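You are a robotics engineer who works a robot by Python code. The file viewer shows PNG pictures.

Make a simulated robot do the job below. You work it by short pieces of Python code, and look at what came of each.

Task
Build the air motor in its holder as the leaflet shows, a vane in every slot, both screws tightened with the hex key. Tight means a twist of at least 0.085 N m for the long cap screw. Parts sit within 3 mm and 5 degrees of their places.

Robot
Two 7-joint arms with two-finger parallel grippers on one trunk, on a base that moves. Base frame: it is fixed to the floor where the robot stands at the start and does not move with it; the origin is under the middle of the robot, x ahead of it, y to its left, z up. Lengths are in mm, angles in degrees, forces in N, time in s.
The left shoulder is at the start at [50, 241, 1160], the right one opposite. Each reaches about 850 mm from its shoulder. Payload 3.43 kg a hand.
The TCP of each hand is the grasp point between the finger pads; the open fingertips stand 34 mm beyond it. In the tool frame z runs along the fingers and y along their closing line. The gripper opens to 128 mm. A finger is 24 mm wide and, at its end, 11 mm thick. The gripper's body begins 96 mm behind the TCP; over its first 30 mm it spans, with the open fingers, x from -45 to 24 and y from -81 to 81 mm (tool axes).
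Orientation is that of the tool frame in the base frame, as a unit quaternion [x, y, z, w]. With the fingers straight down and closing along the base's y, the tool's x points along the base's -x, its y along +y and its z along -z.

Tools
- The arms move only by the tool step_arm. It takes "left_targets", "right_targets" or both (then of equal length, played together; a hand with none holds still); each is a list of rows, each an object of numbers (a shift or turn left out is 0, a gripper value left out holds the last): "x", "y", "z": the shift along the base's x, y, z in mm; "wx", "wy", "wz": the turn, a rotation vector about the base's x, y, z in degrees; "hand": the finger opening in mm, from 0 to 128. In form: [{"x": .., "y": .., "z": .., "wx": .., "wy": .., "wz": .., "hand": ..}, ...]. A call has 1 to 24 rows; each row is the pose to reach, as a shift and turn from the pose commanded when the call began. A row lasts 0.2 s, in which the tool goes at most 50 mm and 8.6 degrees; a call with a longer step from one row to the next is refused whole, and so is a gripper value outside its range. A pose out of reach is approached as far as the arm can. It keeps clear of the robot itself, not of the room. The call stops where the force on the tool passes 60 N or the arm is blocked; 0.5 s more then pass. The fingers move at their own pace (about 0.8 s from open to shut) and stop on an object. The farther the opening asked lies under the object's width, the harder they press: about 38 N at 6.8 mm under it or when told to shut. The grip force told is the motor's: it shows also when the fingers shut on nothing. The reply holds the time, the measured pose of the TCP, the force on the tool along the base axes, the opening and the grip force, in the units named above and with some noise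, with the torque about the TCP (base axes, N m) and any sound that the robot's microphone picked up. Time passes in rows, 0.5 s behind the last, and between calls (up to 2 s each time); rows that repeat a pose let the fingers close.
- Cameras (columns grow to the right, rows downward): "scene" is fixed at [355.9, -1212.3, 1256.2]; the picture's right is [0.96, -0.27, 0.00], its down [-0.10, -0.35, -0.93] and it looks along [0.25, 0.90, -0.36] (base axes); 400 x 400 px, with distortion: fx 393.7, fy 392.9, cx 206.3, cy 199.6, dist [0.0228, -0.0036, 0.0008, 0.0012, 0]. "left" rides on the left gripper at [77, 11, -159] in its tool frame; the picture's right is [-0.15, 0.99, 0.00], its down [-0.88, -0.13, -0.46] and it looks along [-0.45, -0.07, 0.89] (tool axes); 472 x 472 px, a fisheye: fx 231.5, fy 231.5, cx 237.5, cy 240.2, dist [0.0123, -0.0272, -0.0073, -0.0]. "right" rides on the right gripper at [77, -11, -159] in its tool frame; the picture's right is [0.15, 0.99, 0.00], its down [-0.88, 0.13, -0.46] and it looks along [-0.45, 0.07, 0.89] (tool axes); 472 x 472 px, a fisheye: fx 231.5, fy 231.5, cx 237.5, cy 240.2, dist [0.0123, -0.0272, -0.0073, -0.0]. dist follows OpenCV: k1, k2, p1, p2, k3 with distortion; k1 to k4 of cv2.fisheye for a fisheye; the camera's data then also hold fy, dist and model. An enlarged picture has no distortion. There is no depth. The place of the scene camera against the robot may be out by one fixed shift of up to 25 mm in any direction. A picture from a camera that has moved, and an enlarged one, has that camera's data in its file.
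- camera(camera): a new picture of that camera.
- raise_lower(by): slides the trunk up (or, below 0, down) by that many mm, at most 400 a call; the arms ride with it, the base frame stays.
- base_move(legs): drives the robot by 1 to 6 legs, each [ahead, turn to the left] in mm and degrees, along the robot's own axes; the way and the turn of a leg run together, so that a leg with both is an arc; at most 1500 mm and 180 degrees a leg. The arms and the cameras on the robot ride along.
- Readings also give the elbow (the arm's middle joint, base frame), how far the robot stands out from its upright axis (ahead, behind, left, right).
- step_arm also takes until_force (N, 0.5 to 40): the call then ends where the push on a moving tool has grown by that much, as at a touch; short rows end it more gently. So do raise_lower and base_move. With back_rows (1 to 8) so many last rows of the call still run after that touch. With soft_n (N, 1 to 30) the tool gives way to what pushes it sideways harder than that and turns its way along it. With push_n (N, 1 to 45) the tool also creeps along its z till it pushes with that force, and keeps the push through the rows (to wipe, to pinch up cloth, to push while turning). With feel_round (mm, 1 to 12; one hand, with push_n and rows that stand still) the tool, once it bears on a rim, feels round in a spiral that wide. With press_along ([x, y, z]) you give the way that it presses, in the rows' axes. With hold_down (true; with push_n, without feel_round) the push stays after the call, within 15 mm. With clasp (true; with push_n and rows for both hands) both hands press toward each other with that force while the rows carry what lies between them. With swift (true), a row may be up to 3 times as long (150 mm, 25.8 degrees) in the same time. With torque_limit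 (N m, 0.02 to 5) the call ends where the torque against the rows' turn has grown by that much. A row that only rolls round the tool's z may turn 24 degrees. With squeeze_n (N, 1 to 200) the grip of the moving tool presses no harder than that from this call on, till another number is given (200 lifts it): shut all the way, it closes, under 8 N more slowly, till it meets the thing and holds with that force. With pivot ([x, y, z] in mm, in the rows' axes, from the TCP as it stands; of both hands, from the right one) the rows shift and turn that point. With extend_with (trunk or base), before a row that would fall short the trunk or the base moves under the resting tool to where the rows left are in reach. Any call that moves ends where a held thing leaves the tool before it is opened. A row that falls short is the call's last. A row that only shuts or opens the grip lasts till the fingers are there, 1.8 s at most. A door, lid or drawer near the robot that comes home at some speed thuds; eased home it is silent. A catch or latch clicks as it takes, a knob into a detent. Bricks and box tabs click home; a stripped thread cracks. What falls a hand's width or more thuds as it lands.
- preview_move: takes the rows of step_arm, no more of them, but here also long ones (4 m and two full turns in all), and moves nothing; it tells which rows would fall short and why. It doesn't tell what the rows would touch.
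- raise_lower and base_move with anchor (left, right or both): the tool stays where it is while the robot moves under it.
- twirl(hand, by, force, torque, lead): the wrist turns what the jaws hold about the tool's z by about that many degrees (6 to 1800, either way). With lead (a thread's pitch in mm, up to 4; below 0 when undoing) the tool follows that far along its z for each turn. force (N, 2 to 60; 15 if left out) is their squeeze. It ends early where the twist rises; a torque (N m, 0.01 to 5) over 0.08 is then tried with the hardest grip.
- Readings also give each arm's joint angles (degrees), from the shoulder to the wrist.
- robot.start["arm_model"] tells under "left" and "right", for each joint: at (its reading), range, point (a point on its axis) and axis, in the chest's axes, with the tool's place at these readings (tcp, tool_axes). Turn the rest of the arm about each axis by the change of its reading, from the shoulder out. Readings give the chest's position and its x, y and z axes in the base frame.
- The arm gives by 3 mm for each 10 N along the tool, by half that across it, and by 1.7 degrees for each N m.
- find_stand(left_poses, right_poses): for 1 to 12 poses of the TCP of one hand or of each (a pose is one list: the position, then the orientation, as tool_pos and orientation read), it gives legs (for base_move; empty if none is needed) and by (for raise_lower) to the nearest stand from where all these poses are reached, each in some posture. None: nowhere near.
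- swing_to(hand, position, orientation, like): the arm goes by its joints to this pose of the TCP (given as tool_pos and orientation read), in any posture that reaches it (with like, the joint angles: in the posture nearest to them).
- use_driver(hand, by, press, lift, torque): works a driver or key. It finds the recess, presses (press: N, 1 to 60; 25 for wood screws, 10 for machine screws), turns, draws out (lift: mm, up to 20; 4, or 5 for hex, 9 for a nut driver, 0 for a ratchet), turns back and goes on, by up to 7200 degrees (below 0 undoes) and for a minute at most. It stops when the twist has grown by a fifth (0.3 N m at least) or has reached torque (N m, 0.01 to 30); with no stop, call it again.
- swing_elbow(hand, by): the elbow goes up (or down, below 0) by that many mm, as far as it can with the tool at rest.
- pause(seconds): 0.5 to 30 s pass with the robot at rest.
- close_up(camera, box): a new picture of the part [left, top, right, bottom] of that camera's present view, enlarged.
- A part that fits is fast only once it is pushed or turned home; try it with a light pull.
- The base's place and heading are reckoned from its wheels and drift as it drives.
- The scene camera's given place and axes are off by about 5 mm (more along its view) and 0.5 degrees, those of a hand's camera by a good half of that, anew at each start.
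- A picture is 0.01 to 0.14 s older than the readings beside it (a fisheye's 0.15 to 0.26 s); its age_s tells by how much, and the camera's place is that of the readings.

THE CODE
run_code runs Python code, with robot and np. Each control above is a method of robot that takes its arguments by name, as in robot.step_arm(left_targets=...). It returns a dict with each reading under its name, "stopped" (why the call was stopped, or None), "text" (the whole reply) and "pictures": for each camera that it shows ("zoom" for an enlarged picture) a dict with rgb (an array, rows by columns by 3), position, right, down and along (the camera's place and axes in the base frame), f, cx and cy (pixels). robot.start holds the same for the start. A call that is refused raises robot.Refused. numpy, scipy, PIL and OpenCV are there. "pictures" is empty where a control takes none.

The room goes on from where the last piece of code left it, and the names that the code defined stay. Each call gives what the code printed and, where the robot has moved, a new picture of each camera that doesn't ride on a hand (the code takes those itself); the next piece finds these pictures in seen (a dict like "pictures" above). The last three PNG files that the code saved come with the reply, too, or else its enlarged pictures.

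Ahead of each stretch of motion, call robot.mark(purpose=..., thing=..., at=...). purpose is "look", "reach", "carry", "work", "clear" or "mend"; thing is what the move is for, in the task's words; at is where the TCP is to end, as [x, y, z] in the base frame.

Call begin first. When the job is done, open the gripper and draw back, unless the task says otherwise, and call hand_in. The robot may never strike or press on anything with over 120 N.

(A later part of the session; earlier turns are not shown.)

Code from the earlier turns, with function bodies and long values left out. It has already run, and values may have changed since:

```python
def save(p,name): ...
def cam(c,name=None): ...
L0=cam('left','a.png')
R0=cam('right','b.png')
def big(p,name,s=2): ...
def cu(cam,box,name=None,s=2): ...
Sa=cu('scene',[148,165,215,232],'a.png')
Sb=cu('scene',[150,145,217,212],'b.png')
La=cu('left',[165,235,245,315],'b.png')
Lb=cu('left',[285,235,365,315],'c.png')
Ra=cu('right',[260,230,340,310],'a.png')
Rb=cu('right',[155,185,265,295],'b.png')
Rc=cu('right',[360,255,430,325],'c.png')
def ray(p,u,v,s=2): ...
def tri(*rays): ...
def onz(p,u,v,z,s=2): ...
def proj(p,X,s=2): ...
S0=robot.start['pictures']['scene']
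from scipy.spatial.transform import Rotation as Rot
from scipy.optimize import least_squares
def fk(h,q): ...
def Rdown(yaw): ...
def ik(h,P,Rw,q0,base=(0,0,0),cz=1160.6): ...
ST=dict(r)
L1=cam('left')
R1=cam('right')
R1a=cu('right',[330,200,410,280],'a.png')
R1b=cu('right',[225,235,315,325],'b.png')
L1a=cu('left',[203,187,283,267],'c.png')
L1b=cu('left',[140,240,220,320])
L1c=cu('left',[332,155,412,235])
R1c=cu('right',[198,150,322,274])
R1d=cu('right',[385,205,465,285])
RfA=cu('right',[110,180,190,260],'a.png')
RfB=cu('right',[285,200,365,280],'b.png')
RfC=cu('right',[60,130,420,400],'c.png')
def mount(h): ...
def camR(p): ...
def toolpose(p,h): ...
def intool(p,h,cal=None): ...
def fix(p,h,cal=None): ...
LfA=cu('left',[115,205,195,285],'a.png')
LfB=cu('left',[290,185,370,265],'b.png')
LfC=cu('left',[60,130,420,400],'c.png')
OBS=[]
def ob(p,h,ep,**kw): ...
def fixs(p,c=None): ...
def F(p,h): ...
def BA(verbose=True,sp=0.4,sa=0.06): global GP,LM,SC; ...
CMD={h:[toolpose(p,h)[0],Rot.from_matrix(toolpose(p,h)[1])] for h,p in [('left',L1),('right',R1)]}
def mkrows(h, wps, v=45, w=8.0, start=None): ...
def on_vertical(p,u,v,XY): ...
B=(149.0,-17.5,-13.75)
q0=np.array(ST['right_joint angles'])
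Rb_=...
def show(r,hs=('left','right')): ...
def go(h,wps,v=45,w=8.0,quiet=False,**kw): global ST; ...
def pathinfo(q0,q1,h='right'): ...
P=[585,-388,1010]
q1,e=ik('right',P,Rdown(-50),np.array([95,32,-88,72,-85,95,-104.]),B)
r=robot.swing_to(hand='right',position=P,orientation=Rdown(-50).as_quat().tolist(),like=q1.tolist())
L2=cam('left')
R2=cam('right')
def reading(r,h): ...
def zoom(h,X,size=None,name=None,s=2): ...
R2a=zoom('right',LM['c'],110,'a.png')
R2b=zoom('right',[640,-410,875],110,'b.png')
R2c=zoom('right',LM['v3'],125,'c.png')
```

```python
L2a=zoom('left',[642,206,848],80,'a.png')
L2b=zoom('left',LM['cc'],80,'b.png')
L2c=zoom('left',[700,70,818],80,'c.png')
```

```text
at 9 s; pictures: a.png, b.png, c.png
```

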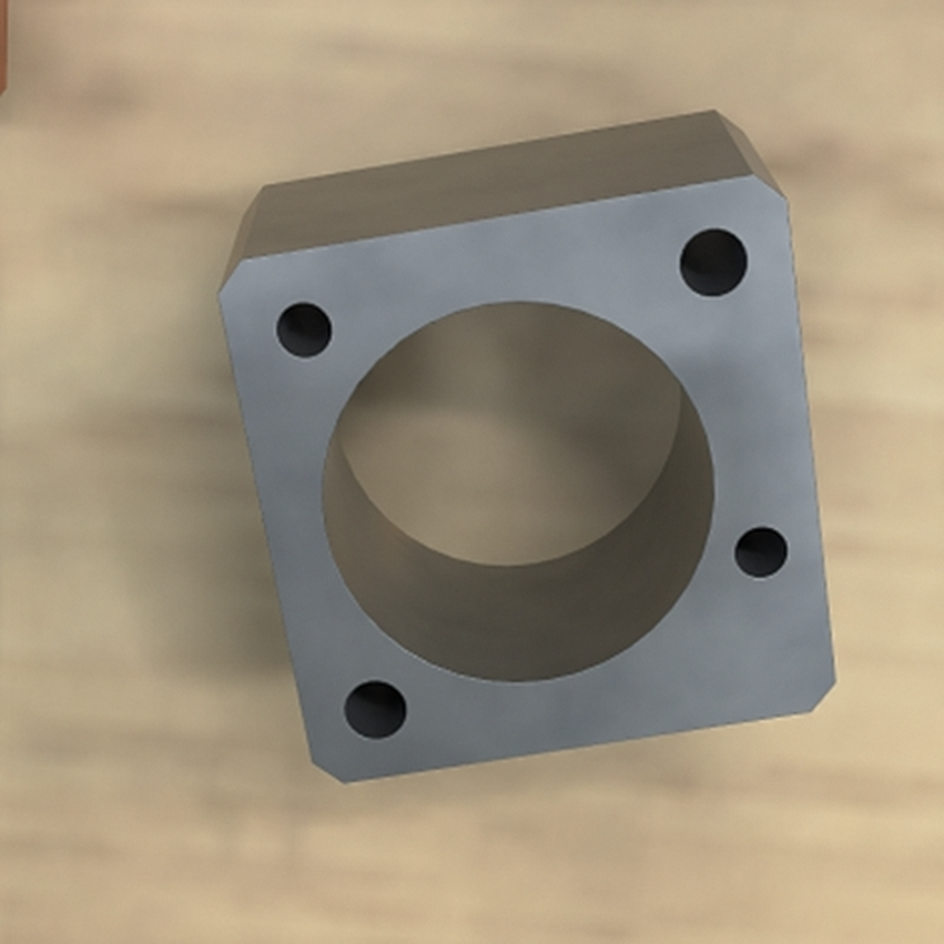

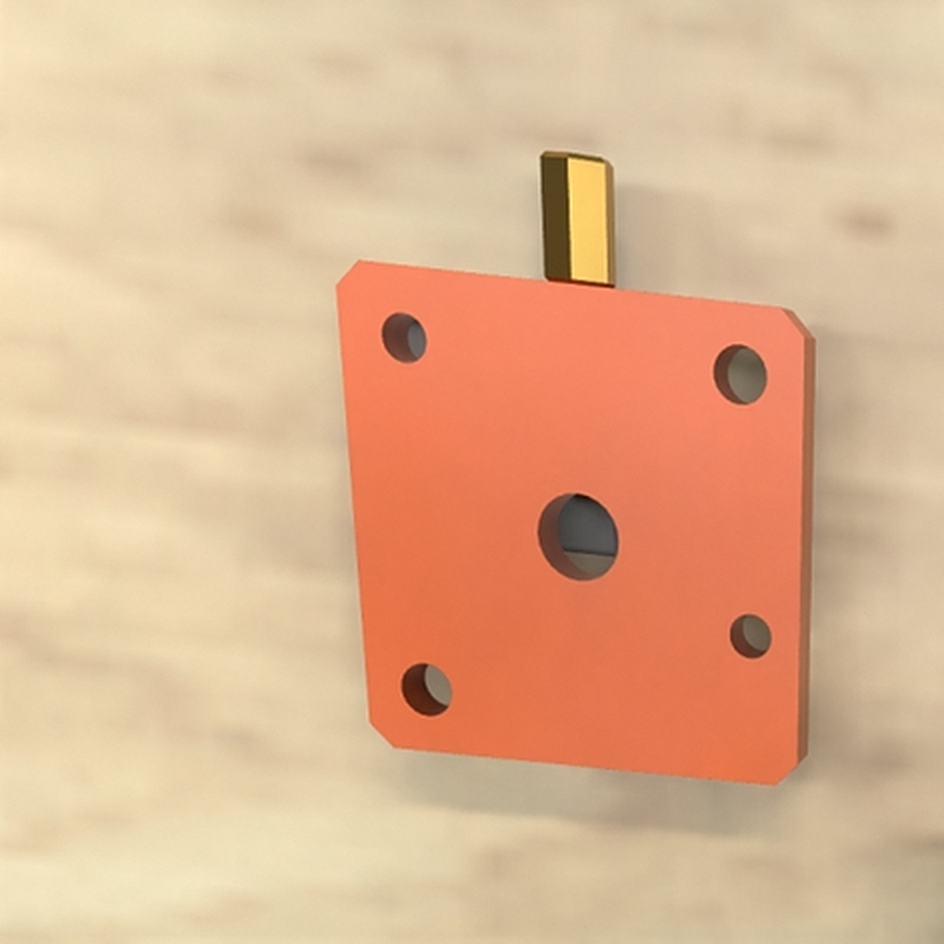

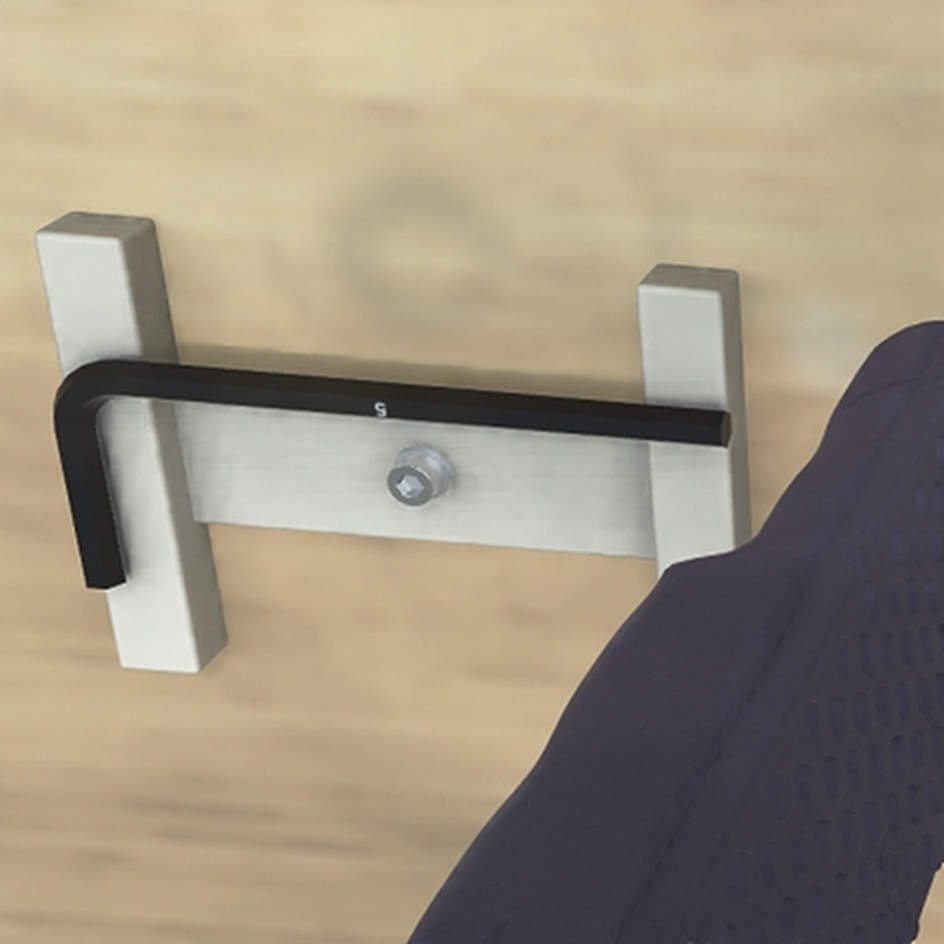

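```python
ob(R2a,'right',1,c=(188,638),s1=(214,558),s2=(163,708),pA=(182,589),pB=(311,585),b2=(89,788),b4=(286,644),knot=(180,800),c2=(847,116),kb=(659,540),k5=(681,498))
ob(R2b,'right',1,rt=(783,364),sc1=(405,511),sc2=(187,655),rv2=(881,76))
ob(R1b,'right',1,rv2=(812,322))
ob(R2c,'right',1,v5=(824,351),v4=(688,468),v3=(561,578),v2=(442,679),v1=(332,774),rv=(934,271))
ob(L2a,'left',1,hA=(304,329),h1=(713,262),hB=(761,552),h2=(375,709))
ob(L2b,'left',1,cc=(578,536),cA=(404,337),c1=(740,374),cB=(750,636),c2=(427,689))
ob(L2c,'left',1,kb=(409,485),k5=(380,409))
ob(R1d,'right',1,kb=(267,596)); ob(Sb,'scene',1,kb=(638,413))
_tp=toolpose
MODE='cam'
def toolpose(p,h):
    if MODE=='read' and 'tool' in p: return p['tool']
    return _tp(p,h)
BA(False,1.0,0.12)
MODE='read'; BA(True,1.0,0.12)
MODE='cam'; BA(True,1.0,0.12)
```

```text
L [-0.16 -3.13  4.41 -0.37  0.18  0.25] [0.64 0.26 1.25 0.06 0.13 0.06]
R [-2.1   1.74  0.79  0.12 -0.22  0.07] [0.62 0.28 1.26 0.07 0.12 0.06]
S [ 13.27  12.46 -12.44  -0.28   0.35   0.23] od [ 0.46  0.61 -0.17] tip [11.66 64.82 33.91]
rms 0.5995085392998417 [('b2', 'right', [2.6, -0.6]), ('b1', 'right', [2.0, 0.6]), ('rv2', 'right', [-1.9, 1.2]), ('right', 'tip', [-0.5, -1.9]), ('knot', 'right', [-1.9, 0.9])]
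L [-0.33 -3.2   4.81 -0.38  0.18  0.23] [0.63 0.27 1.18 0.06 0.14 0.06]
R [-2.27  1.74  1.19  0.11 -0.21  0.08] [0.61 0.29 1.2  0.07 0.13 0.06]
S [ 14.64  13.83 -14.27  -0.17   0.36   0.28] od [ 1.16 -1.07 -0.22] tip [11.63 64.68 33.9 ]
rms 0.6005574383507727 [('b2', 'right', [2.6, -0.5]), ('b1', 'right', [2.0, 0.6]), ('rt', 'right', [0.2, -2.0]), ('b3', 'right', [1.9, 0.9]), ('rv2', 'right', [-1.8, 1.1])]
b1 [ 532.19 -219.87  813.42] [0.9  0.69 1.57]
b2 [ 607.71 -226.7   812.98] [0.96 0.7  1.6 ]
b3 [ 542.46 -104.64  813.67] [0.9  0.69 1.58]
b4 [ 617.97 -111.23  813.27] [0.98 0.69 1.62]
c [ 575.3  -165.71  841.54] [0.89 0.67 1.55]
c1 [561.12 153.   822.89] [0.96 0.88 1.66]
c2 [599.15 107.52 822.62] [0.97 0.83 1.64]
cA [557.35 111.26 822.8 ] [0.94 0.83 1.64]
cB [592.07 151.7  822.8 ] [0.98 0.88 1.67]
cc [580.07 130.25 822.78] [0.96 0.85 1.65]
h1 [620.74 230.97 840.99] [1.02 1.02 1.71]
h2 [669.05 196.71 840.73] [1.08 0.96 1.71]
hA [627.84 189.73 840.57] [1.01 0.93 1.67]
hB [651.04 237.66 840.79] [1.07 1.04 1.72]
k5 [689.73  54.61 816.31] [1.08 0.84 1.68]
kb [704.79  52.62 809.19] [1.1  0.85 1.68]
knot [ 654.31 -184.51  799.64] [1.02 0.71 1.64]
pA [ 552.64 -184.64  888.46] [0.82 0.65 1.48]
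pB [ 587.29 -144.17  888.65] [0.85 0.65 1.49]
rt [ 649.13 -353.04  894.25] [0.97 0.76 1.56]
rv [ 513.24 -298.55  806.32] [0.92 0.73 1.62]
rv2 [ 652.42 -311.    806.57] [1.16 0.78 1.98]
s1 [ 556.16 -142.92  841.82] [0.88 0.67 1.54]
s2 [ 594.25 -188.51  841.43] [0.9  0.67 1.55]
sc1 [ 642.68 -422.52  859.32] [1.01 0.85 1.6 ]
sc2 [ 638.25 -472.39  859.09] [1.03 0.92 1.62]
v1 [ 496.11 -489.52  841.8 ] [0.93 0.94 1.59]
v2 [ 499.76 -449.74  841.76] [0.92 0.88 1.58]
v3 [ 503.23 -409.86  841.8 ] [0.9  0.83 1.57]
v4 [ 506.88 -370.01  842.04] [0.89 0.78 1.57]
v5 [ 510.34 -330.51  842.54] [0.87 0.74 1.56]
[ 226.4  -25.2 1319.4] [-0.18 -0.24  0.94 -0.02  0.03 -0.04]
[ 283.7 -369.  1246.7] [ 0.11  0.31  0.06 -0.09 -0.03  0.03]
[ 337.5 -444.3 1246.5] [-0.58  0.78  1.48  0.05 -0.04 -0.01]
[ 363.2  -97.3 1319. ] [-0.   -0.1  -0.35  0.12 -0.07 -0.03]
[ 526.5 -338.4 1168.8] [ 0.42 -0.54 -0.88  0.09 -0.02  0.02]
[ 564.5  205.5 1107.9] [ 0.17 -0.23 -0.98 -0.02  0.    0.06]
L [-0.16 -3.13  4.41 -0.37  0.18  0.25] [0.64 0.26 1.25 0.06 0.13 0.06]
R [-2.1   1.74  0.79  0.12 -0.22  0.07] [0.62 0.28 1.26 0.07 0.12 0.06]
S [ 13.27  12.46 -12.44  -0.28   0.35   0.23] od [ 0.46  0.61 -0.17] tip [11.66 64.82 33.91]
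rms 0.5995086315061277 [('b2', 'right', [2.6, -0.6]), ('b1', 'right', [2.0, 0.6]), ('rv2', 'right', [-1.9, 1.2]), ('right', 'tip', [-0.5, -1.9]), ('knot', 'right', [-1.9, 0.9])]
b1 [ 531.73 -221.56  813.17] [0.9  0.68 1.6 ]
b2 [ 607.3  -228.42  812.72] [0.96 0.69 1.62]
b3 [ 542.1  -106.23  813.18] [0.91 0.69 1.61]
b4 [ 617.67 -112.86  812.77] [0.98 0.69 1.64]
c [ 574.92 -167.35  841.2 ] [0.9  0.67 1.58]
c1 [561.02 151.8  821.87] [0.97 0.89 1.69]
c2 [599.08 106.28 821.64] [0.99 0.84 1.67]
cA [557.25 110.03 821.81] [0.96 0.84 1.67]
cB [592.   150.49 821.76] [0.99 0.9  1.69]
cc [579.99 129.03 821.77] [0.98 0.86 1.68]
h1 [620.71 229.88 839.83] [1.04 1.03 1.73]
h2 [669.1  195.58 839.61] [1.1  0.98 1.73]
hA [627.82 188.57 839.49] [1.02 0.95 1.69]
hB [651.08 236.6  839.61] [1.09 1.06 1.74]
k5 [689.76  53.39 815.45] [1.09 0.85 1.69]
kb [704.85  51.38 808.29] [1.11 0.86 1.7 ]
knot [ 653.97 -186.23  799.27] [1.02 0.7  1.65]
pA [ 552.2  -186.21  888.24] [0.84 0.64 1.51]
pB [ 586.93 -145.73  888.36] [0.86 0.65 1.52]
rt [ 648.6  -354.81  894.34] [0.97 0.73 1.58]
rv [ 512.76 -300.29  806.1 ] [0.92 0.7  1.65]
rv2 [ 652.15 -312.83  806.26] [1.17 0.76 2.01]
s1 [ 555.76 -144.52  841.48] [0.89 0.66 1.57]
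s2 [ 593.86 -190.16  841.14] [0.91 0.66 1.57]
sc1 [ 642.12 -424.39  859.51] [1.01 0.82 1.62]
sc2 [ 637.64 -474.29  859.37] [1.03 0.89 1.64]
v1 [ 495.45 -491.24  842.03] [0.94 0.89 1.62]
v2 [ 499.13 -451.46  841.93] [0.92 0.84 1.61]
v3 [ 502.62 -411.58  841.91] [0.91 0.79 1.6 ]
v4 [ 506.3  -371.72  842.08] [0.89 0.75 1.59]
v5 [ 509.78 -332.22  842.51] [0.88 0.71 1.58]
[ 226.4  -25.2 1319.4] [0.11 0.26 0.09 0.02 0.02 0.02]
[ 283.7 -369.  1246.7] [-0.14 -0.29 -0.27 -0.03  0.01  0.01]
[ 337.5 -444.3 1246.5] [-0.44 -0.27  0.35 -0.09 -0.03  0.05]
[ 363.2  -97.3 1319. ] [-0.21  0.33  0.05  0.05 -0.04 -0.01]
[ 526.5 -338.4 1168.8] [ 0.32  0.43 -0.53  0.05  0.04  0.03]
[ 564.5  205.5 1107.9] [ 0.31 -0.51  0.35 -0.03 -0.01 -0.06]
at 9 s; pictures: none, as the robot has not moved
```

```python
robot.mark(purpose="reach",thing="rotor",at=[648.6,-354.8,912])
r=go('right',[((642,-358,975),None,30),((649,-353.5,945),None,30)])
def tp(h):
    t,R=_tp(cam(h),h); e=(Rot.from_matrix(R)*Rot.from_quat([0,1,0,0]).inv()).as_euler('zyx',degrees=True)
    print(' true',h,t,e,'cmd',CMD[h][0],'diff',t-CMD[h][0]); return t,R
tp('right')
R3=zoom('right',LM['rt'],80,'a.png')
R3b=zoom('right',LM['sc1']+[0,-20,0],100,'b.png')
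R3c=zoom('right',LM['v4'],130,'c.png')
print(proj(fix(R3,'right'),LM['rt']))
```

```text
right [649.8, -353.7, 944.7] yaw,ry,rx [-49.8  -0.1  -0. ] F [0.1, -0.7, 0.2] T [0.0, 0.0, 0.04] w 29.5 g 0.1 q [  91.   32.  -88.   72.  -90.   93. -103.]
['time_s: 10.1', "right joints allow a turn about the tool's z of: [270.0, -60.0]", 'robot x, y, heading: [151.1, -19.3, -13.7]', 'chest position: [149.6, -17.4, 1159.0]'] None
 true right [ 649.21 -355.11  944.18] [-50.    -0.1   -0.08] cmd [ 649.  -353.5  945. ] diff [ 0.21 -1.61 -0.82]
[475.75 490.05]
at 10 s; pictures: scene, a.png, b.png, c.png
```

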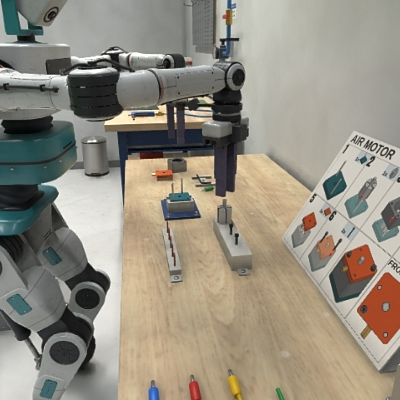

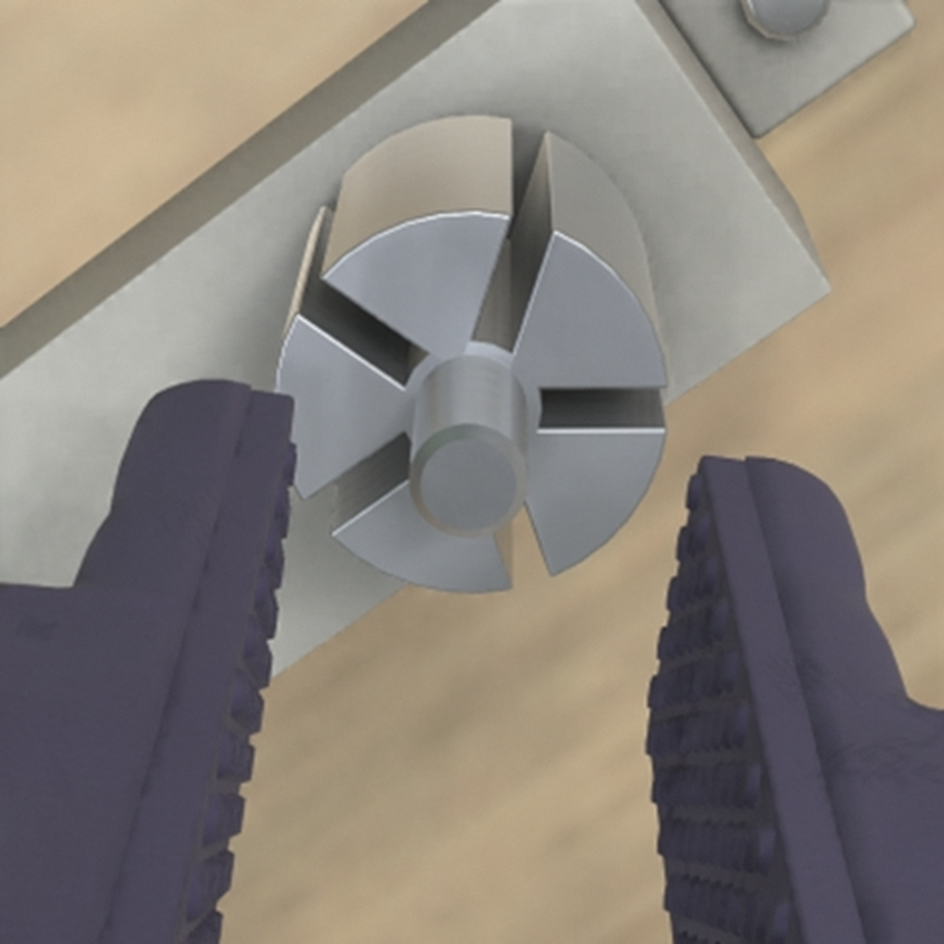

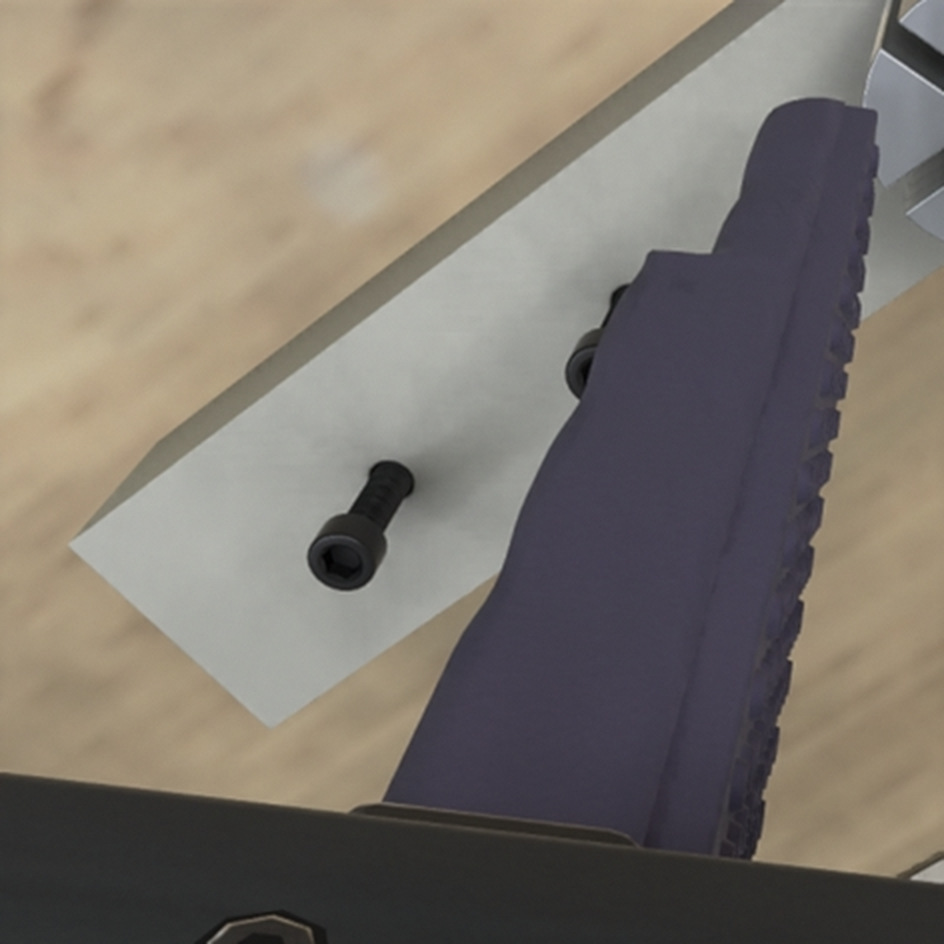

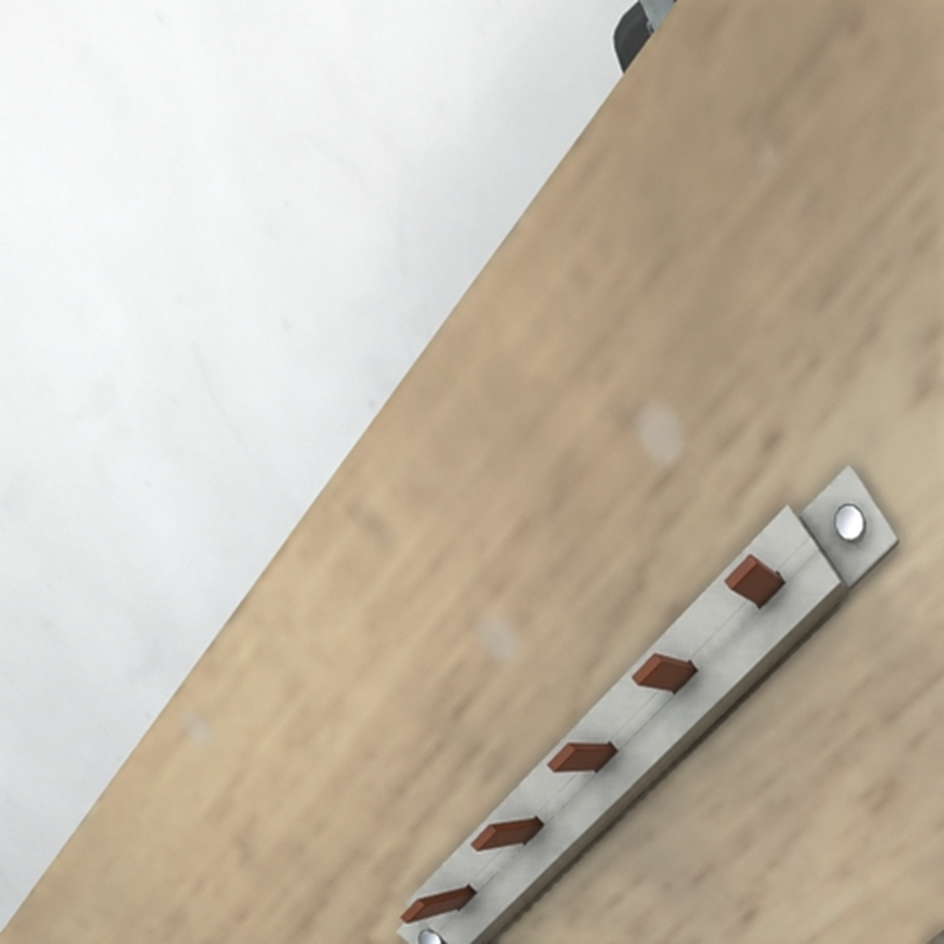

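```python
ob(R3,'right',1,rt=(468,482)); ob(R3b,'right',1,sc2=(342,561)); ob(R3c,'right',1,v5=(741,571),v4=(649,669),v3=(564,757),v2=(487,836),v1=(416,909),rv=(849,521))
BA(True,0.6,0.07)
pt=intool(R3,'right'); print('tips',onz(pt,293,395,34),onz(pt,702,456,34))
p=fix(R3,'right'); zt=LM['rt'][2]-20
pts=np.array([onz(p,*uv,zt) for uv in [(510,216),(554,232),(665,386),(665,431),(552,575),(511,588),(333,533),(303,498),(299,315),(324,277)]])
c=pts.mean(0); print(c)
for i in range(5):
    m=(pts[2*i]+pts[2*i+1])/2-c; print(np.degrees(np.arctan2(m[1],m[0]))%360,np.linalg.norm(m),np.linalg.norm(pts[2*i]-pts[2*i+1]))
print('inner',np.linalg.norm(onz(p,540,409,zt)-c))
t,R=_tp(R3,'right'); print('shaft in tool',R.T@(onz(p,468,482,LM['rt'][2])-t))
Sx=zoom('scene',LM['rt'],67,'a.png')
def toolpts(h,p,pts):
    t,R=_tp(cam(h),h); return [proj(F(p,p['h']),t+R@np.array(x,float)).round(1) for x in pts]
print(toolpts('right',Sx,[(12,15,34),(-12,15,34),(12,-15,34),(-12,-15,34)]))
```

```text
L [-0.17 -3.29  3.95 -0.41  0.23  0.24] [0.56 0.21 1.22 0.05 0.09 0.05]
R [-2.08  1.91  0.37  0.18 -0.18  0.05] [0.54 0.22 1.24 0.05 0.08 0.05]
S [ 12.43  13.35 -12.27  -0.3    0.31   0.22] od [ 0.53  0.64 -0.17] tip [11.68 64.94 33.93]
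rms 0.6418181348286938 [('b2', 'right', [2.7, -0.7]), ('right', 'tip', [-0.5, -2.3]), ('b1', 'right', [2.0, 0.6]), ('rv2', 'right', [-2.0, 1.2]), ('rt', 'right', [-1.8, 1.0])]
b1 [ 531.33 -221.45  813.39] [0.61 0.44 1.4 ]
b2 [ 606.86 -228.3   812.94] [0.64 0.44 1.42]
b3 [ 541.73 -106.16  813.35] [0.63 0.45 1.42]
b4 [ 617.27 -112.77  812.91] [0.69 0.45 1.46]
c [ 574.53 -167.28  841.39] [0.61 0.44 1.4 ]
c1 [560.72 151.95 821.93] [0.7  0.56 1.51]
c2 [598.81 106.44 821.69] [0.7  0.53 1.48]
cA [556.95 110.17 821.87] [0.68 0.52 1.49]
cB [591.72 150.66 821.79] [0.71 0.56 1.51]
cc [579.7  129.18 821.82] [0.7  0.54 1.5 ]
h1 [620.45 230.11 839.8 ] [0.75 0.66 1.56]
h2 [668.9  195.8  839.54] [0.8  0.62 1.55]
hA [627.57 188.77 839.49] [0.74 0.6  1.52]
hB [650.85 236.85 839.56] [0.79 0.68 1.56]
k5 [689.55  53.59 815.41] [0.78 0.55 1.49]
kb [704.61  51.6  808.27] [0.78 0.55 1.49]
knot [ 653.5  -186.11  799.48] [0.69 0.46 1.45]
pA [ 551.83 -186.15  888.46] [0.58 0.41 1.36]
pB [ 586.55 -145.68  888.56] [0.6  0.42 1.37]
rt [ 647.94 -354.87  894.81] [0.62 0.44 1.38]
rv [ 512.25 -300.18  806.51] [0.61 0.44 1.43]
rv2 [ 651.69 -312.8   806.42] [0.85 0.5  1.81]
s1 [ 555.37 -144.45  841.69] [0.61 0.43 1.4 ]
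s2 [ 593.45 -190.08  841.34] [0.61 0.43 1.39]
sc1 [ 641.56 -424.3   859.9 ] [0.65 0.51 1.41]
sc2 [ 637.   -474.32  859.95] [0.65 0.55 1.41]
v1 [ 495.03 -490.93  842.24] [0.61 0.56 1.41]
v2 [ 498.71 -451.16  842.14] [0.6  0.52 1.4 ]
v3 [ 502.24 -411.38  842.11] [0.6  0.49 1.4 ]
v4 [ 505.93 -371.55  842.28] [0.59 0.47 1.39]
v5 [ 509.37 -332.08  842.76] [0.58 0.44 1.39]
[ 226.4  -25.2 1319.4] [0.06 0.2  0.04 0.01 0.01 0.03]
[ 283.7 -369.  1246.7] [-0.07 -0.21 -0.45  0.03  0.01 -0.02]
[ 337.5 -444.3 1246.5] [-0.42 -0.26  0.41 -0.04 -0.01  0.02]
[ 363.2  -97.3 1319. ] [-0.06  0.23 -0.1   0.03 -0.02 -0.01]
[ 526.5 -338.4 1168.8] [-0.09  0.37 -0.77  0.07 -0.   -0.02]
[ 564.5  205.5 1107.9] [ 0.2  -0.39  0.19 -0.02 -0.01 -0.05]
[ 591.1 -303.4 1103.4] [ 0.39  0.04  0.69 -0.05  0.07  0.11]
tips [ 11.83 -15.85  34.  ] [11.65 15.85 34.  ]
[ 647.65 -354.68  874.81]
120.73306057028843 17.548563473971303 4.1029989032413905
48.41520633023289 17.47252614821333 4.217534824989593
336.71351950539974 17.633424227869078 4.033856715353139
264.32066034580794 17.511960626954405 4.328429276308026
192.3931579878629 17.500805267187072 4.137692593704869
inner 6.178486060516729
shaft in tool [ 1.53 -1.06 49.37]
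[array([397.8, 294.5]), array([498. , 316.9]), array([318.7, 337.3]), array([420.3, 360.9])]
at 10 s; pictures: a.png
```

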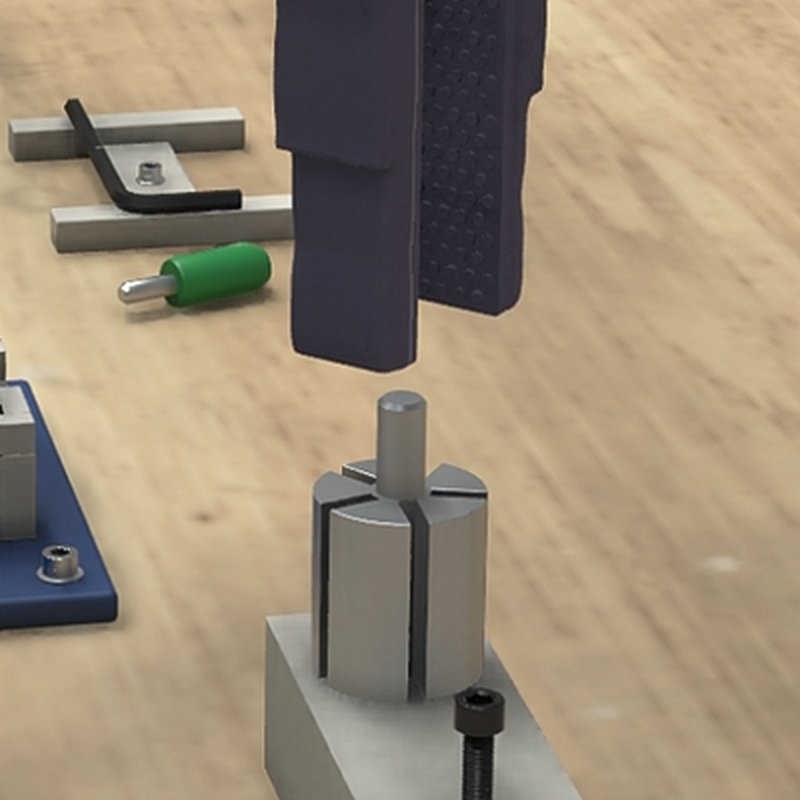

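```python
def rel(h,d): return CMD[h][0]+np.array(d,float)
P=rel('right',[-1.7,0.45,-32.4])
r=go('right',[(P,None,22,2),(P,None,0)])
tp('right')
robot.mark(purpose="carry",thing="rotor",at=[574.5,-167.3,918])
r=go('right',[(P+[0,0,6],None,None),(P+[0,0,18],None,None),(P+[0,0,45],None,None)])
tp('right')
R4=zoom('right',LM['rt']+[0,0,35],80,'a.png')
Sx=zoom('scene',LM['rt'],67,'b.png')
```

```text
right [648.9, -354.1, 914.1] yaw,ry,rx [-49.8  -0.   -0.3] F [1.6, 0.3, -0.4] T [-0.01, -0.01, 0.03] w 9.2 g 38.3 q [  88.   32.  -89.   73.  -91.   90. -103.]
['time_s: 11.3', "right joints allow a turn about the tool's z of: [270.0, -60.0]", 'robot x, y, heading: [151.1, -19.3, -13.7]', 'chest position: [149.7, -17.3, 1159.0]'] None
 true right [ 648.46 -353.86  913.08] [-49.93  -0.14  -0.16] cmd [ 647.3  -353.05  912.6 ] diff [ 1.16 -0.81  0.48]
right [647.6, -352.7, 957.7] yaw,ry,rx [-49.8   0.   -0.1] F [-0.3, 0.5, -2.5] T [0.01, -0.06, 0.02] w 9.1 g 38.2 q [  92.   32.  -88.   72.  -89.   94. -103.]
['time_s: 12.3', "right joints allow a turn about the tool's z of: [270.0, -60.0]", 'robot x, y, heading: [151.1, -19.3, -13.7]', 'chest position: [149.5, -17.2, 1159.0]'] None
 true right [ 647.5  -352.92  957.98] [-49.75   0.02  -0.11] cmd [ 647.3  -353.05  957.6 ] diff [0.2  0.13 0.38]
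at 12 s; pictures: scene, a.png, b.png
```

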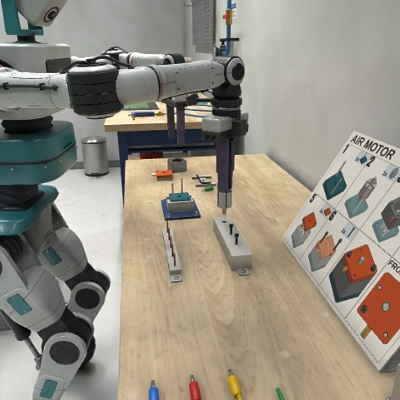

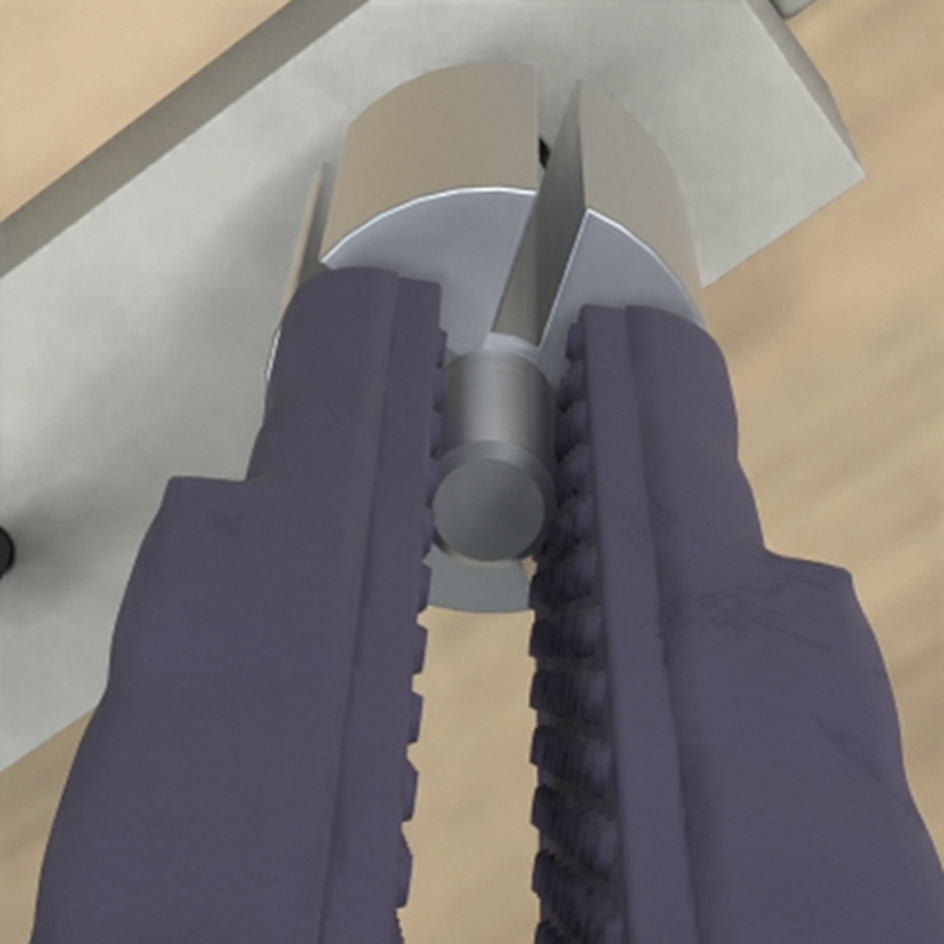

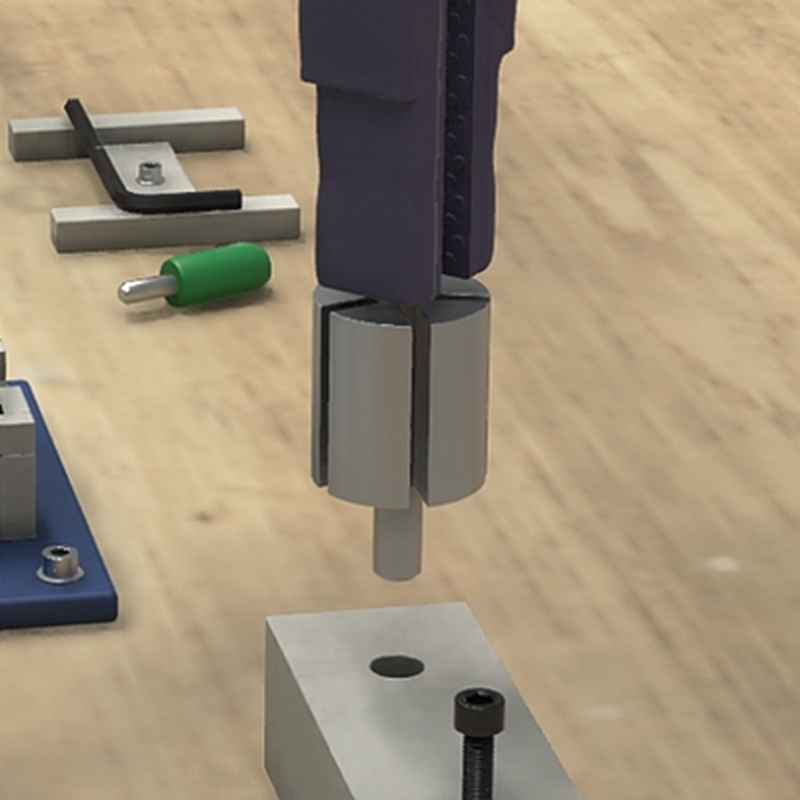

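```python
pt=intool(R4,'right')
print('shaft top',onz(pt,488,510,18),'edges',onz(pt,536,191,38),onz(pt,537,65,77.7),onz(pt,588,211,38),onz(pt,580,81,77.7))
ps=fixs(Sx); print('stub',on_vertical(ps,397,571,[647.5,-353]),'hole',on_vertical(ps,397,666,[647.6,-354.7]))
C=LM['c'].copy()
r=go('right',[((C[0]+8,C[1]-22,962),Rdown(-64),None),((C[0],C[1],948),Rdown(-66.4),None,2)],v=40)
tp('right')
R5=zoom('right',C+[0,0,5],130,'a.png')
Sx=zoom('scene',C+[0,0,30],67,'b.png')
R5b=zoom('right',C+[0,0,25],80,'c.png')
```

```text
shaft top [ 0.58 -0.   18.  ] edges [18.72  0.87 38.  ] [18.86  1.26 77.7 ] [17.77  5.03 38.  ] [18.01  5.29 77.7 ]
stub [ 648.12 -353.21  855.7 ] hole [ 647.89 -354.8   834.84]
right [574.7, -168.4, 946.6] yaw,ry,rx [-66.2   0.2  -0. ] F [0.6, -0.5, -3.6] T [0.0, 0.0, -0.02] w 9.1 g 38.1 q [ 93.  20. -89.  94. -87.  92. -53.]
['time_s: 14.1', "right joints allow a turn about the tool's z of: [220.0, -110.0]", 'robot x, y, heading: [151.1, -19.3, -13.7]', 'chest position: [150.6, -18.4, 1157.8]'] None
 true right [ 573.72 -168.02  946.3 ] [-66.38   0.04  -0.12] cmd [ 574.53 -167.28  948.  ] diff [-0.81 -0.74 -1.7 ]
at 14 s; pictures: scene, a.png, b.png, c.png
```

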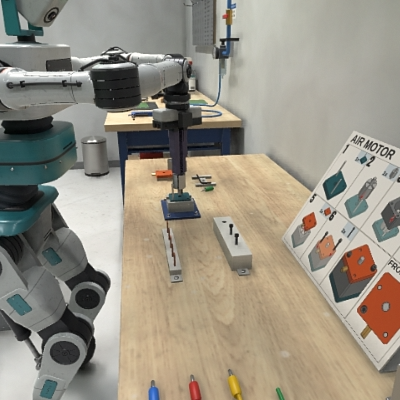

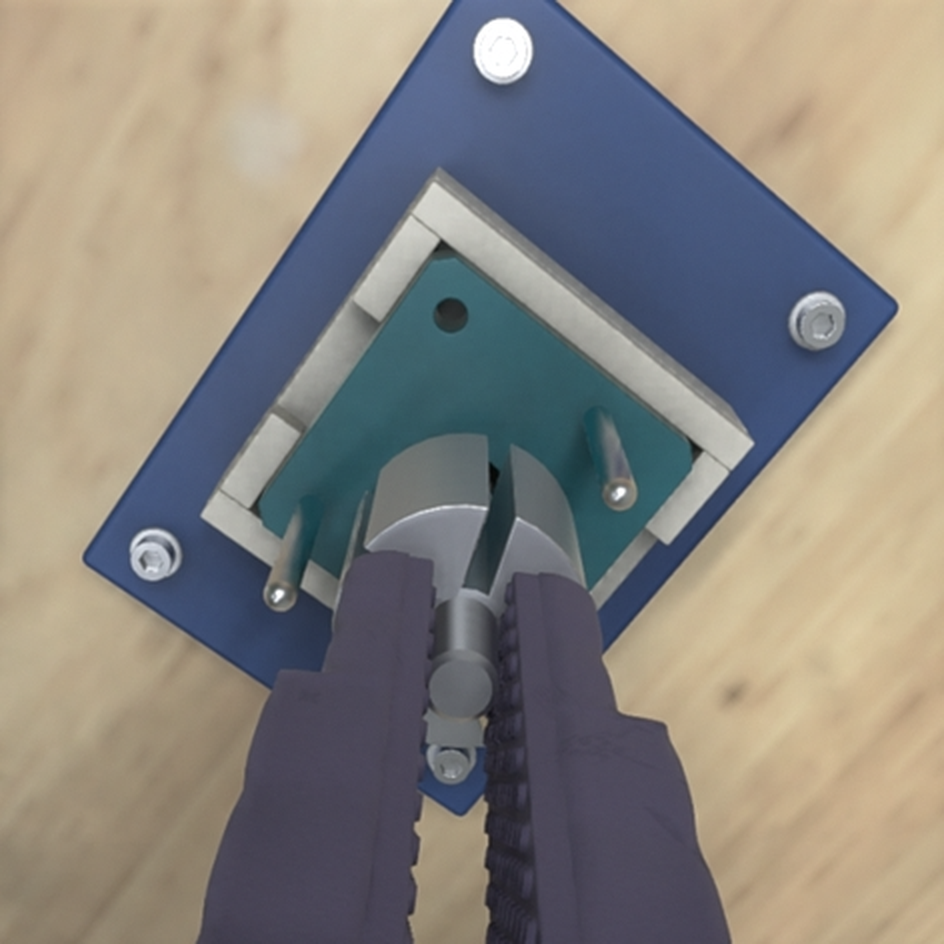

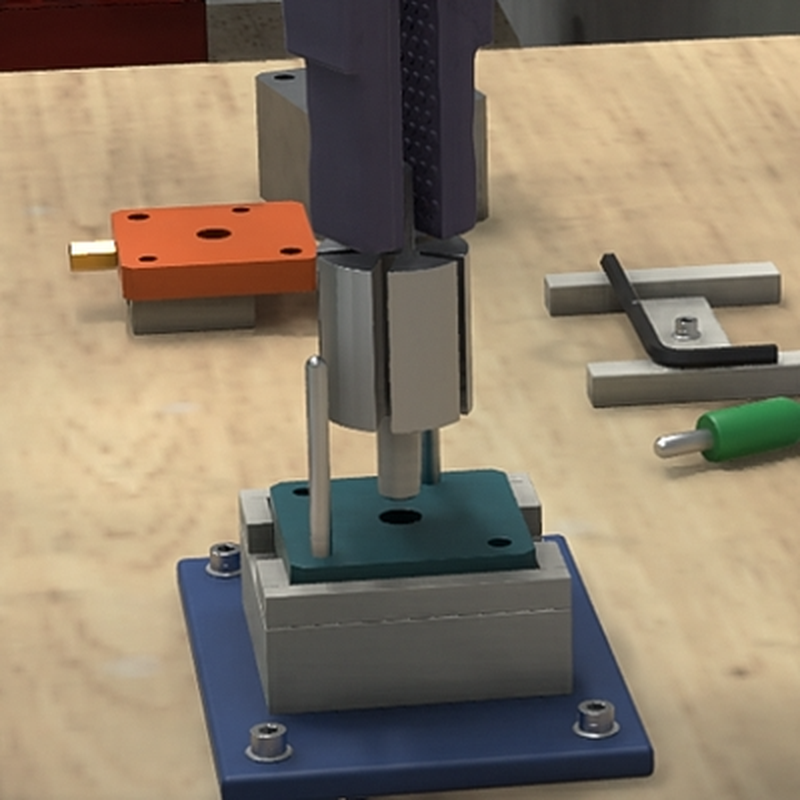

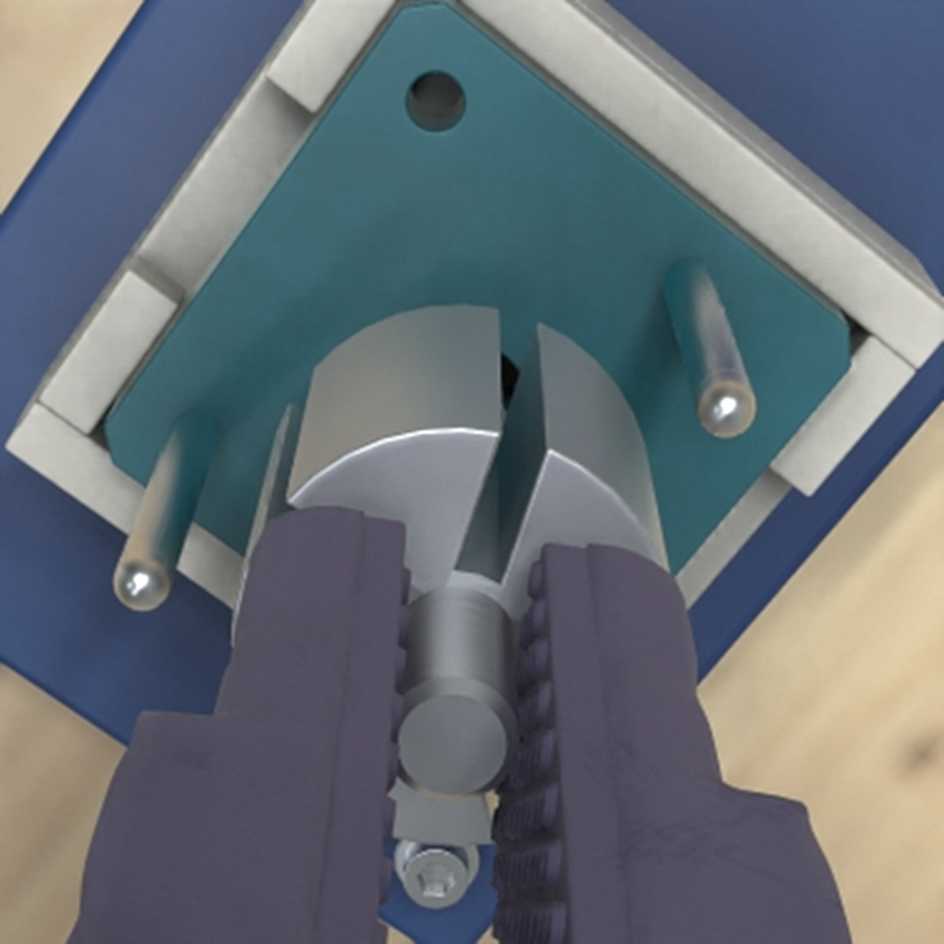

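```python
ob(R5,'right',1,b3=(503,49),b4=(820,324),b1=(152,559),knot=(733,692),w1=(201,515),w3=(436,176),w4=(755,443))
ob(R5b,'right',1,s1=(436,101),pA=(142,583),pB=(726,408),b2=(435,878))
ob(L1a,'left',1,w1=(258,430),w3=(615,324),w4=(706,643),w2=(369,737)); ob(R1a,'right',1,w1=(314,335),w3=(610,334),w2=(241,589),w4=(517,587))
ob(La,'left',0,w1=(297,413),w3=(615,399),w2=(343,663),w4=(640,649)); ob(Sa,'scene',1,w1=(240,449),w2=(548,433),w3=(215,347))
BA(True,0.6,0.07)
def pnp(h,obs,sp=0.7,sa=0.1):
    # obs: list of (pic,name or xyz,(u,v)); returns a function that corrects pictures of this view, and the tool pose
    P=[fix(o[0],h) for o in obs]; X=[LM[o[1]] if isinstance(o[1],str) else o[1] for o in obs]
    f=lambda x: np.r_[np.ravel([proj(fixs(p,x),X_)-o[2] for p,X_,o in zip(P,X,obs)]),x[:3]/sp,x[3:]/sa]
    s=least_squares(f,np.zeros(6),loss='soft_l1',f_scale=2)
    corr=lambda p: fixs(fix(p,h),s.x)
    q=corr(obs[0][0]); m=intool(obs[0][0],h); R=camR(q)@camR(m).T; t=q['position']-R@m['position']
    print('pnp',s.x,'res',s.fun[:-6].round(1),'tool',t)
    return corr,t,R
corr,t,R=pnp('right',[(o[1],o[0],o[4:6]) for o in OBS if o[1] is R5 or o[1] is R5b])
pt=intool(R5b,'right'); print('shaft top',onz(pt,452,742,18),'edges',onz(pt,500,433,38),onz(pt,498,308,77.7),onz(pt,550,451,38),onz(pt,541,323,77.7))
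tip=t+R@[1.0,0.5,98]; print('tip',tip,'hole',LM['c'])
ps=fixs(Sx); print('stub',on_vertical(ps,400,490,LM['c']),'hole',on_vertical(ps,400,516,LM['c']))
```

```text
L [ 0.98 -2.14  2.55 -0.15  0.07  0.35] [0.64 0.28 1.39 0.07 0.09 0.05]
R [-1.26  1.36 -1.43  0.08 -0.22  0.06] [0.6  0.26 1.42 0.06 0.08 0.05]
S [ 6.55  6.08 -7.75 -0.4   0.06  0.11] od [ 0.9  -0.78 -0.03] tip [11.79 65.52 33.83]
rms 0.8850463407138797 [('left', 'g4', [6.7, 0.0]), ('right', 'g4', [5.6, 0.9]), ('knot', 'scene', [-3.2, 1.0]), ('knot', 'left', [2.3, -0.2]), ('b2', 'right', [2.3, -0.3])]
b1 [ 530.82 -221.66  813.45] [0.61 0.47 1.57]
b2 [ 606.67 -228.96  813.42] [0.64 0.48 1.57]
b3 [ 541.41 -105.96  813.53] [0.62 0.47 1.59]
b4 [ 616.97 -113.03  813.61] [0.68 0.48 1.62]
c [ 574.16 -167.37  841.86] [0.62 0.47 1.56]
c1 [560.84 152.52 822.41] [0.72 0.56 1.69]
c2 [598.93 106.78 822.3 ] [0.72 0.53 1.66]
cA [556.98 110.66 822.41] [0.7  0.53 1.67]
cB [591.91 151.13 822.36] [0.73 0.56 1.69]
cc [579.82 129.64 822.39] [0.72 0.54 1.68]
h1 [620.82 230.69 840.44] [0.78 0.65 1.74]
h2 [669.35 196.21 840.21] [0.83 0.61 1.73]
hA [627.88 189.25 840.14] [0.77 0.59 1.7 ]
hB [651.32 237.36 840.21] [0.82 0.67 1.75]
k5 [689.85  53.46 816.38] [0.8  0.56 1.67]
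kb [705.08  51.36 809.21] [0.8  0.56 1.67]
knot [ 653.52 -186.45  799.8 ] [0.69 0.49 1.61]
pA [ 551.19 -186.18  889.13] [0.58 0.44 1.52]
pB [ 585.97 -145.69  889.4 ] [0.6  0.44 1.53]
rt [ 647.66 -355.68  895.82] [0.62 0.49 1.54]
rv [ 511.46 -300.66  806.75] [0.62 0.49 1.59]
rv2 [ 651.65 -313.55  806.62] [0.86 0.55 1.92]
s1 [ 555.07 -144.43  842.07] [0.6  0.45 1.56]
s2 [ 593.13 -190.32  841.84] [0.62 0.46 1.56]
sc1 [ 641.28 -425.55  860.61] [0.66 0.56 1.56]
sc2 [ 636.67 -475.84  860.67] [0.66 0.61 1.56]
v1 [ 493.66 -492.45  842.33] [0.63 0.61 1.57]
v2 [ 497.46 -452.46  842.26] [0.62 0.57 1.56]
v3 [ 501.07 -412.42  842.22] [0.61 0.54 1.56]
v4 [ 504.84 -372.36  842.4 ] [0.61 0.51 1.56]
v5 [ 508.44 -332.65  842.96] [0.6  0.49 1.55]
w1 [ 534.97 -199.47  838.31] [0.6  0.47 1.56]
w2 [ 606.81 -206.33  837.8 ] [0.64 0.47 1.56]
w3 [ 541.73 -127.75  837.52] [0.61 0.47 1.56]
w4 [ 612.78 -134.96  838.37] [0.65 0.47 1.59]
[ 226.4  -25.2 1319.4] [-0.11  0.68 -0.28  0.14  0.07  0.09]
[ 283.7 -369.  1246.7] [-0.44 -0.25 -0.23 -0.13  0.01 -0.02]
[ 337.5 -444.3 1246.5] [-1.59 -0.22  0.87 -0.2   0.02 -0.07]
[ 363.2  -97.3 1319. ] [-0.74  0.36  0.06  0.21 -0.   -0.06]
[ 526.5 -338.4 1168.8] [-0.35 -0.04 -0.52 -0.06  0.03 -0.09]
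[ 532.9 -102.  1105.6] [ 0.7  -1.96  0.5  -0.17  0.01 -0.01]
[ 564.5  205.5 1107.9] [ 0.59  0.05 -0.31  0.05 -0.06 -0.08]
[ 591.1 -303.4 1103.4] [ 0.42 -0.65  0.93 -0.1   0.07  0.07]
pnp [ 0.74 -2.01  0.5  -0.16  0.02 -0.01] res [-0.   0.4  1.1 -0.7 -0.5  0.4 -0.3  1.9 -1.   0.2 -0.1  1.5 -0.9 -0.4
 -0.2 -0.4  0.1  0.1  0.8  0.2  0.1 -1.4] tool [ 574.4  -170.48  946.97]
shaft top [ 0.77 -0.22 18.  ] edges [18.85  0.81 38.  ] [19.13  0.97 77.7 ] [18.    4.91 38.  ] [18.35  5.09 77.7 ]
tip [ 574.35 -169.83  848.97] hole [ 574.16 -167.37  841.86]
stub [ 574.34 -167.4   848.59] hole [ 574.18 -167.37  841.88]
at 14 s; pictures: none, as the robot has not moved
```

```python
tp('right')
R6=cu('right',[0,0,10,10]) if False else zoom('right',C+[0,0,5],130,'a.png')
Sy=zoom('scene',C+[0,0,30],67,'b.png')
R6b=zoom('right',C+[0,0,25],80,'c.png')
print(R5['cx'],R5['cy'],R6['cx'],R6['cy'],R5b['cx'],R5b['cy'],R6b['cx'],R6b['cy'],Sx['cx'],Sx['cy'],Sy['cx'],Sy['cy'],R6['age_s'])
```

```text
true right [ 573.72 -168.02  946.3 ] [-66.38   0.04  -0.12] cmd [ 574.53 -167.28  948.  ] diff [-0.81 -0.74 -1.7 ]
234.1 402.7 234.1 402.7 232.8 472.6 232.8 472.6 359.5 278.0 359.5 278.0 0.228
at 14 s; pictures: a.png, b.png, c.png
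```

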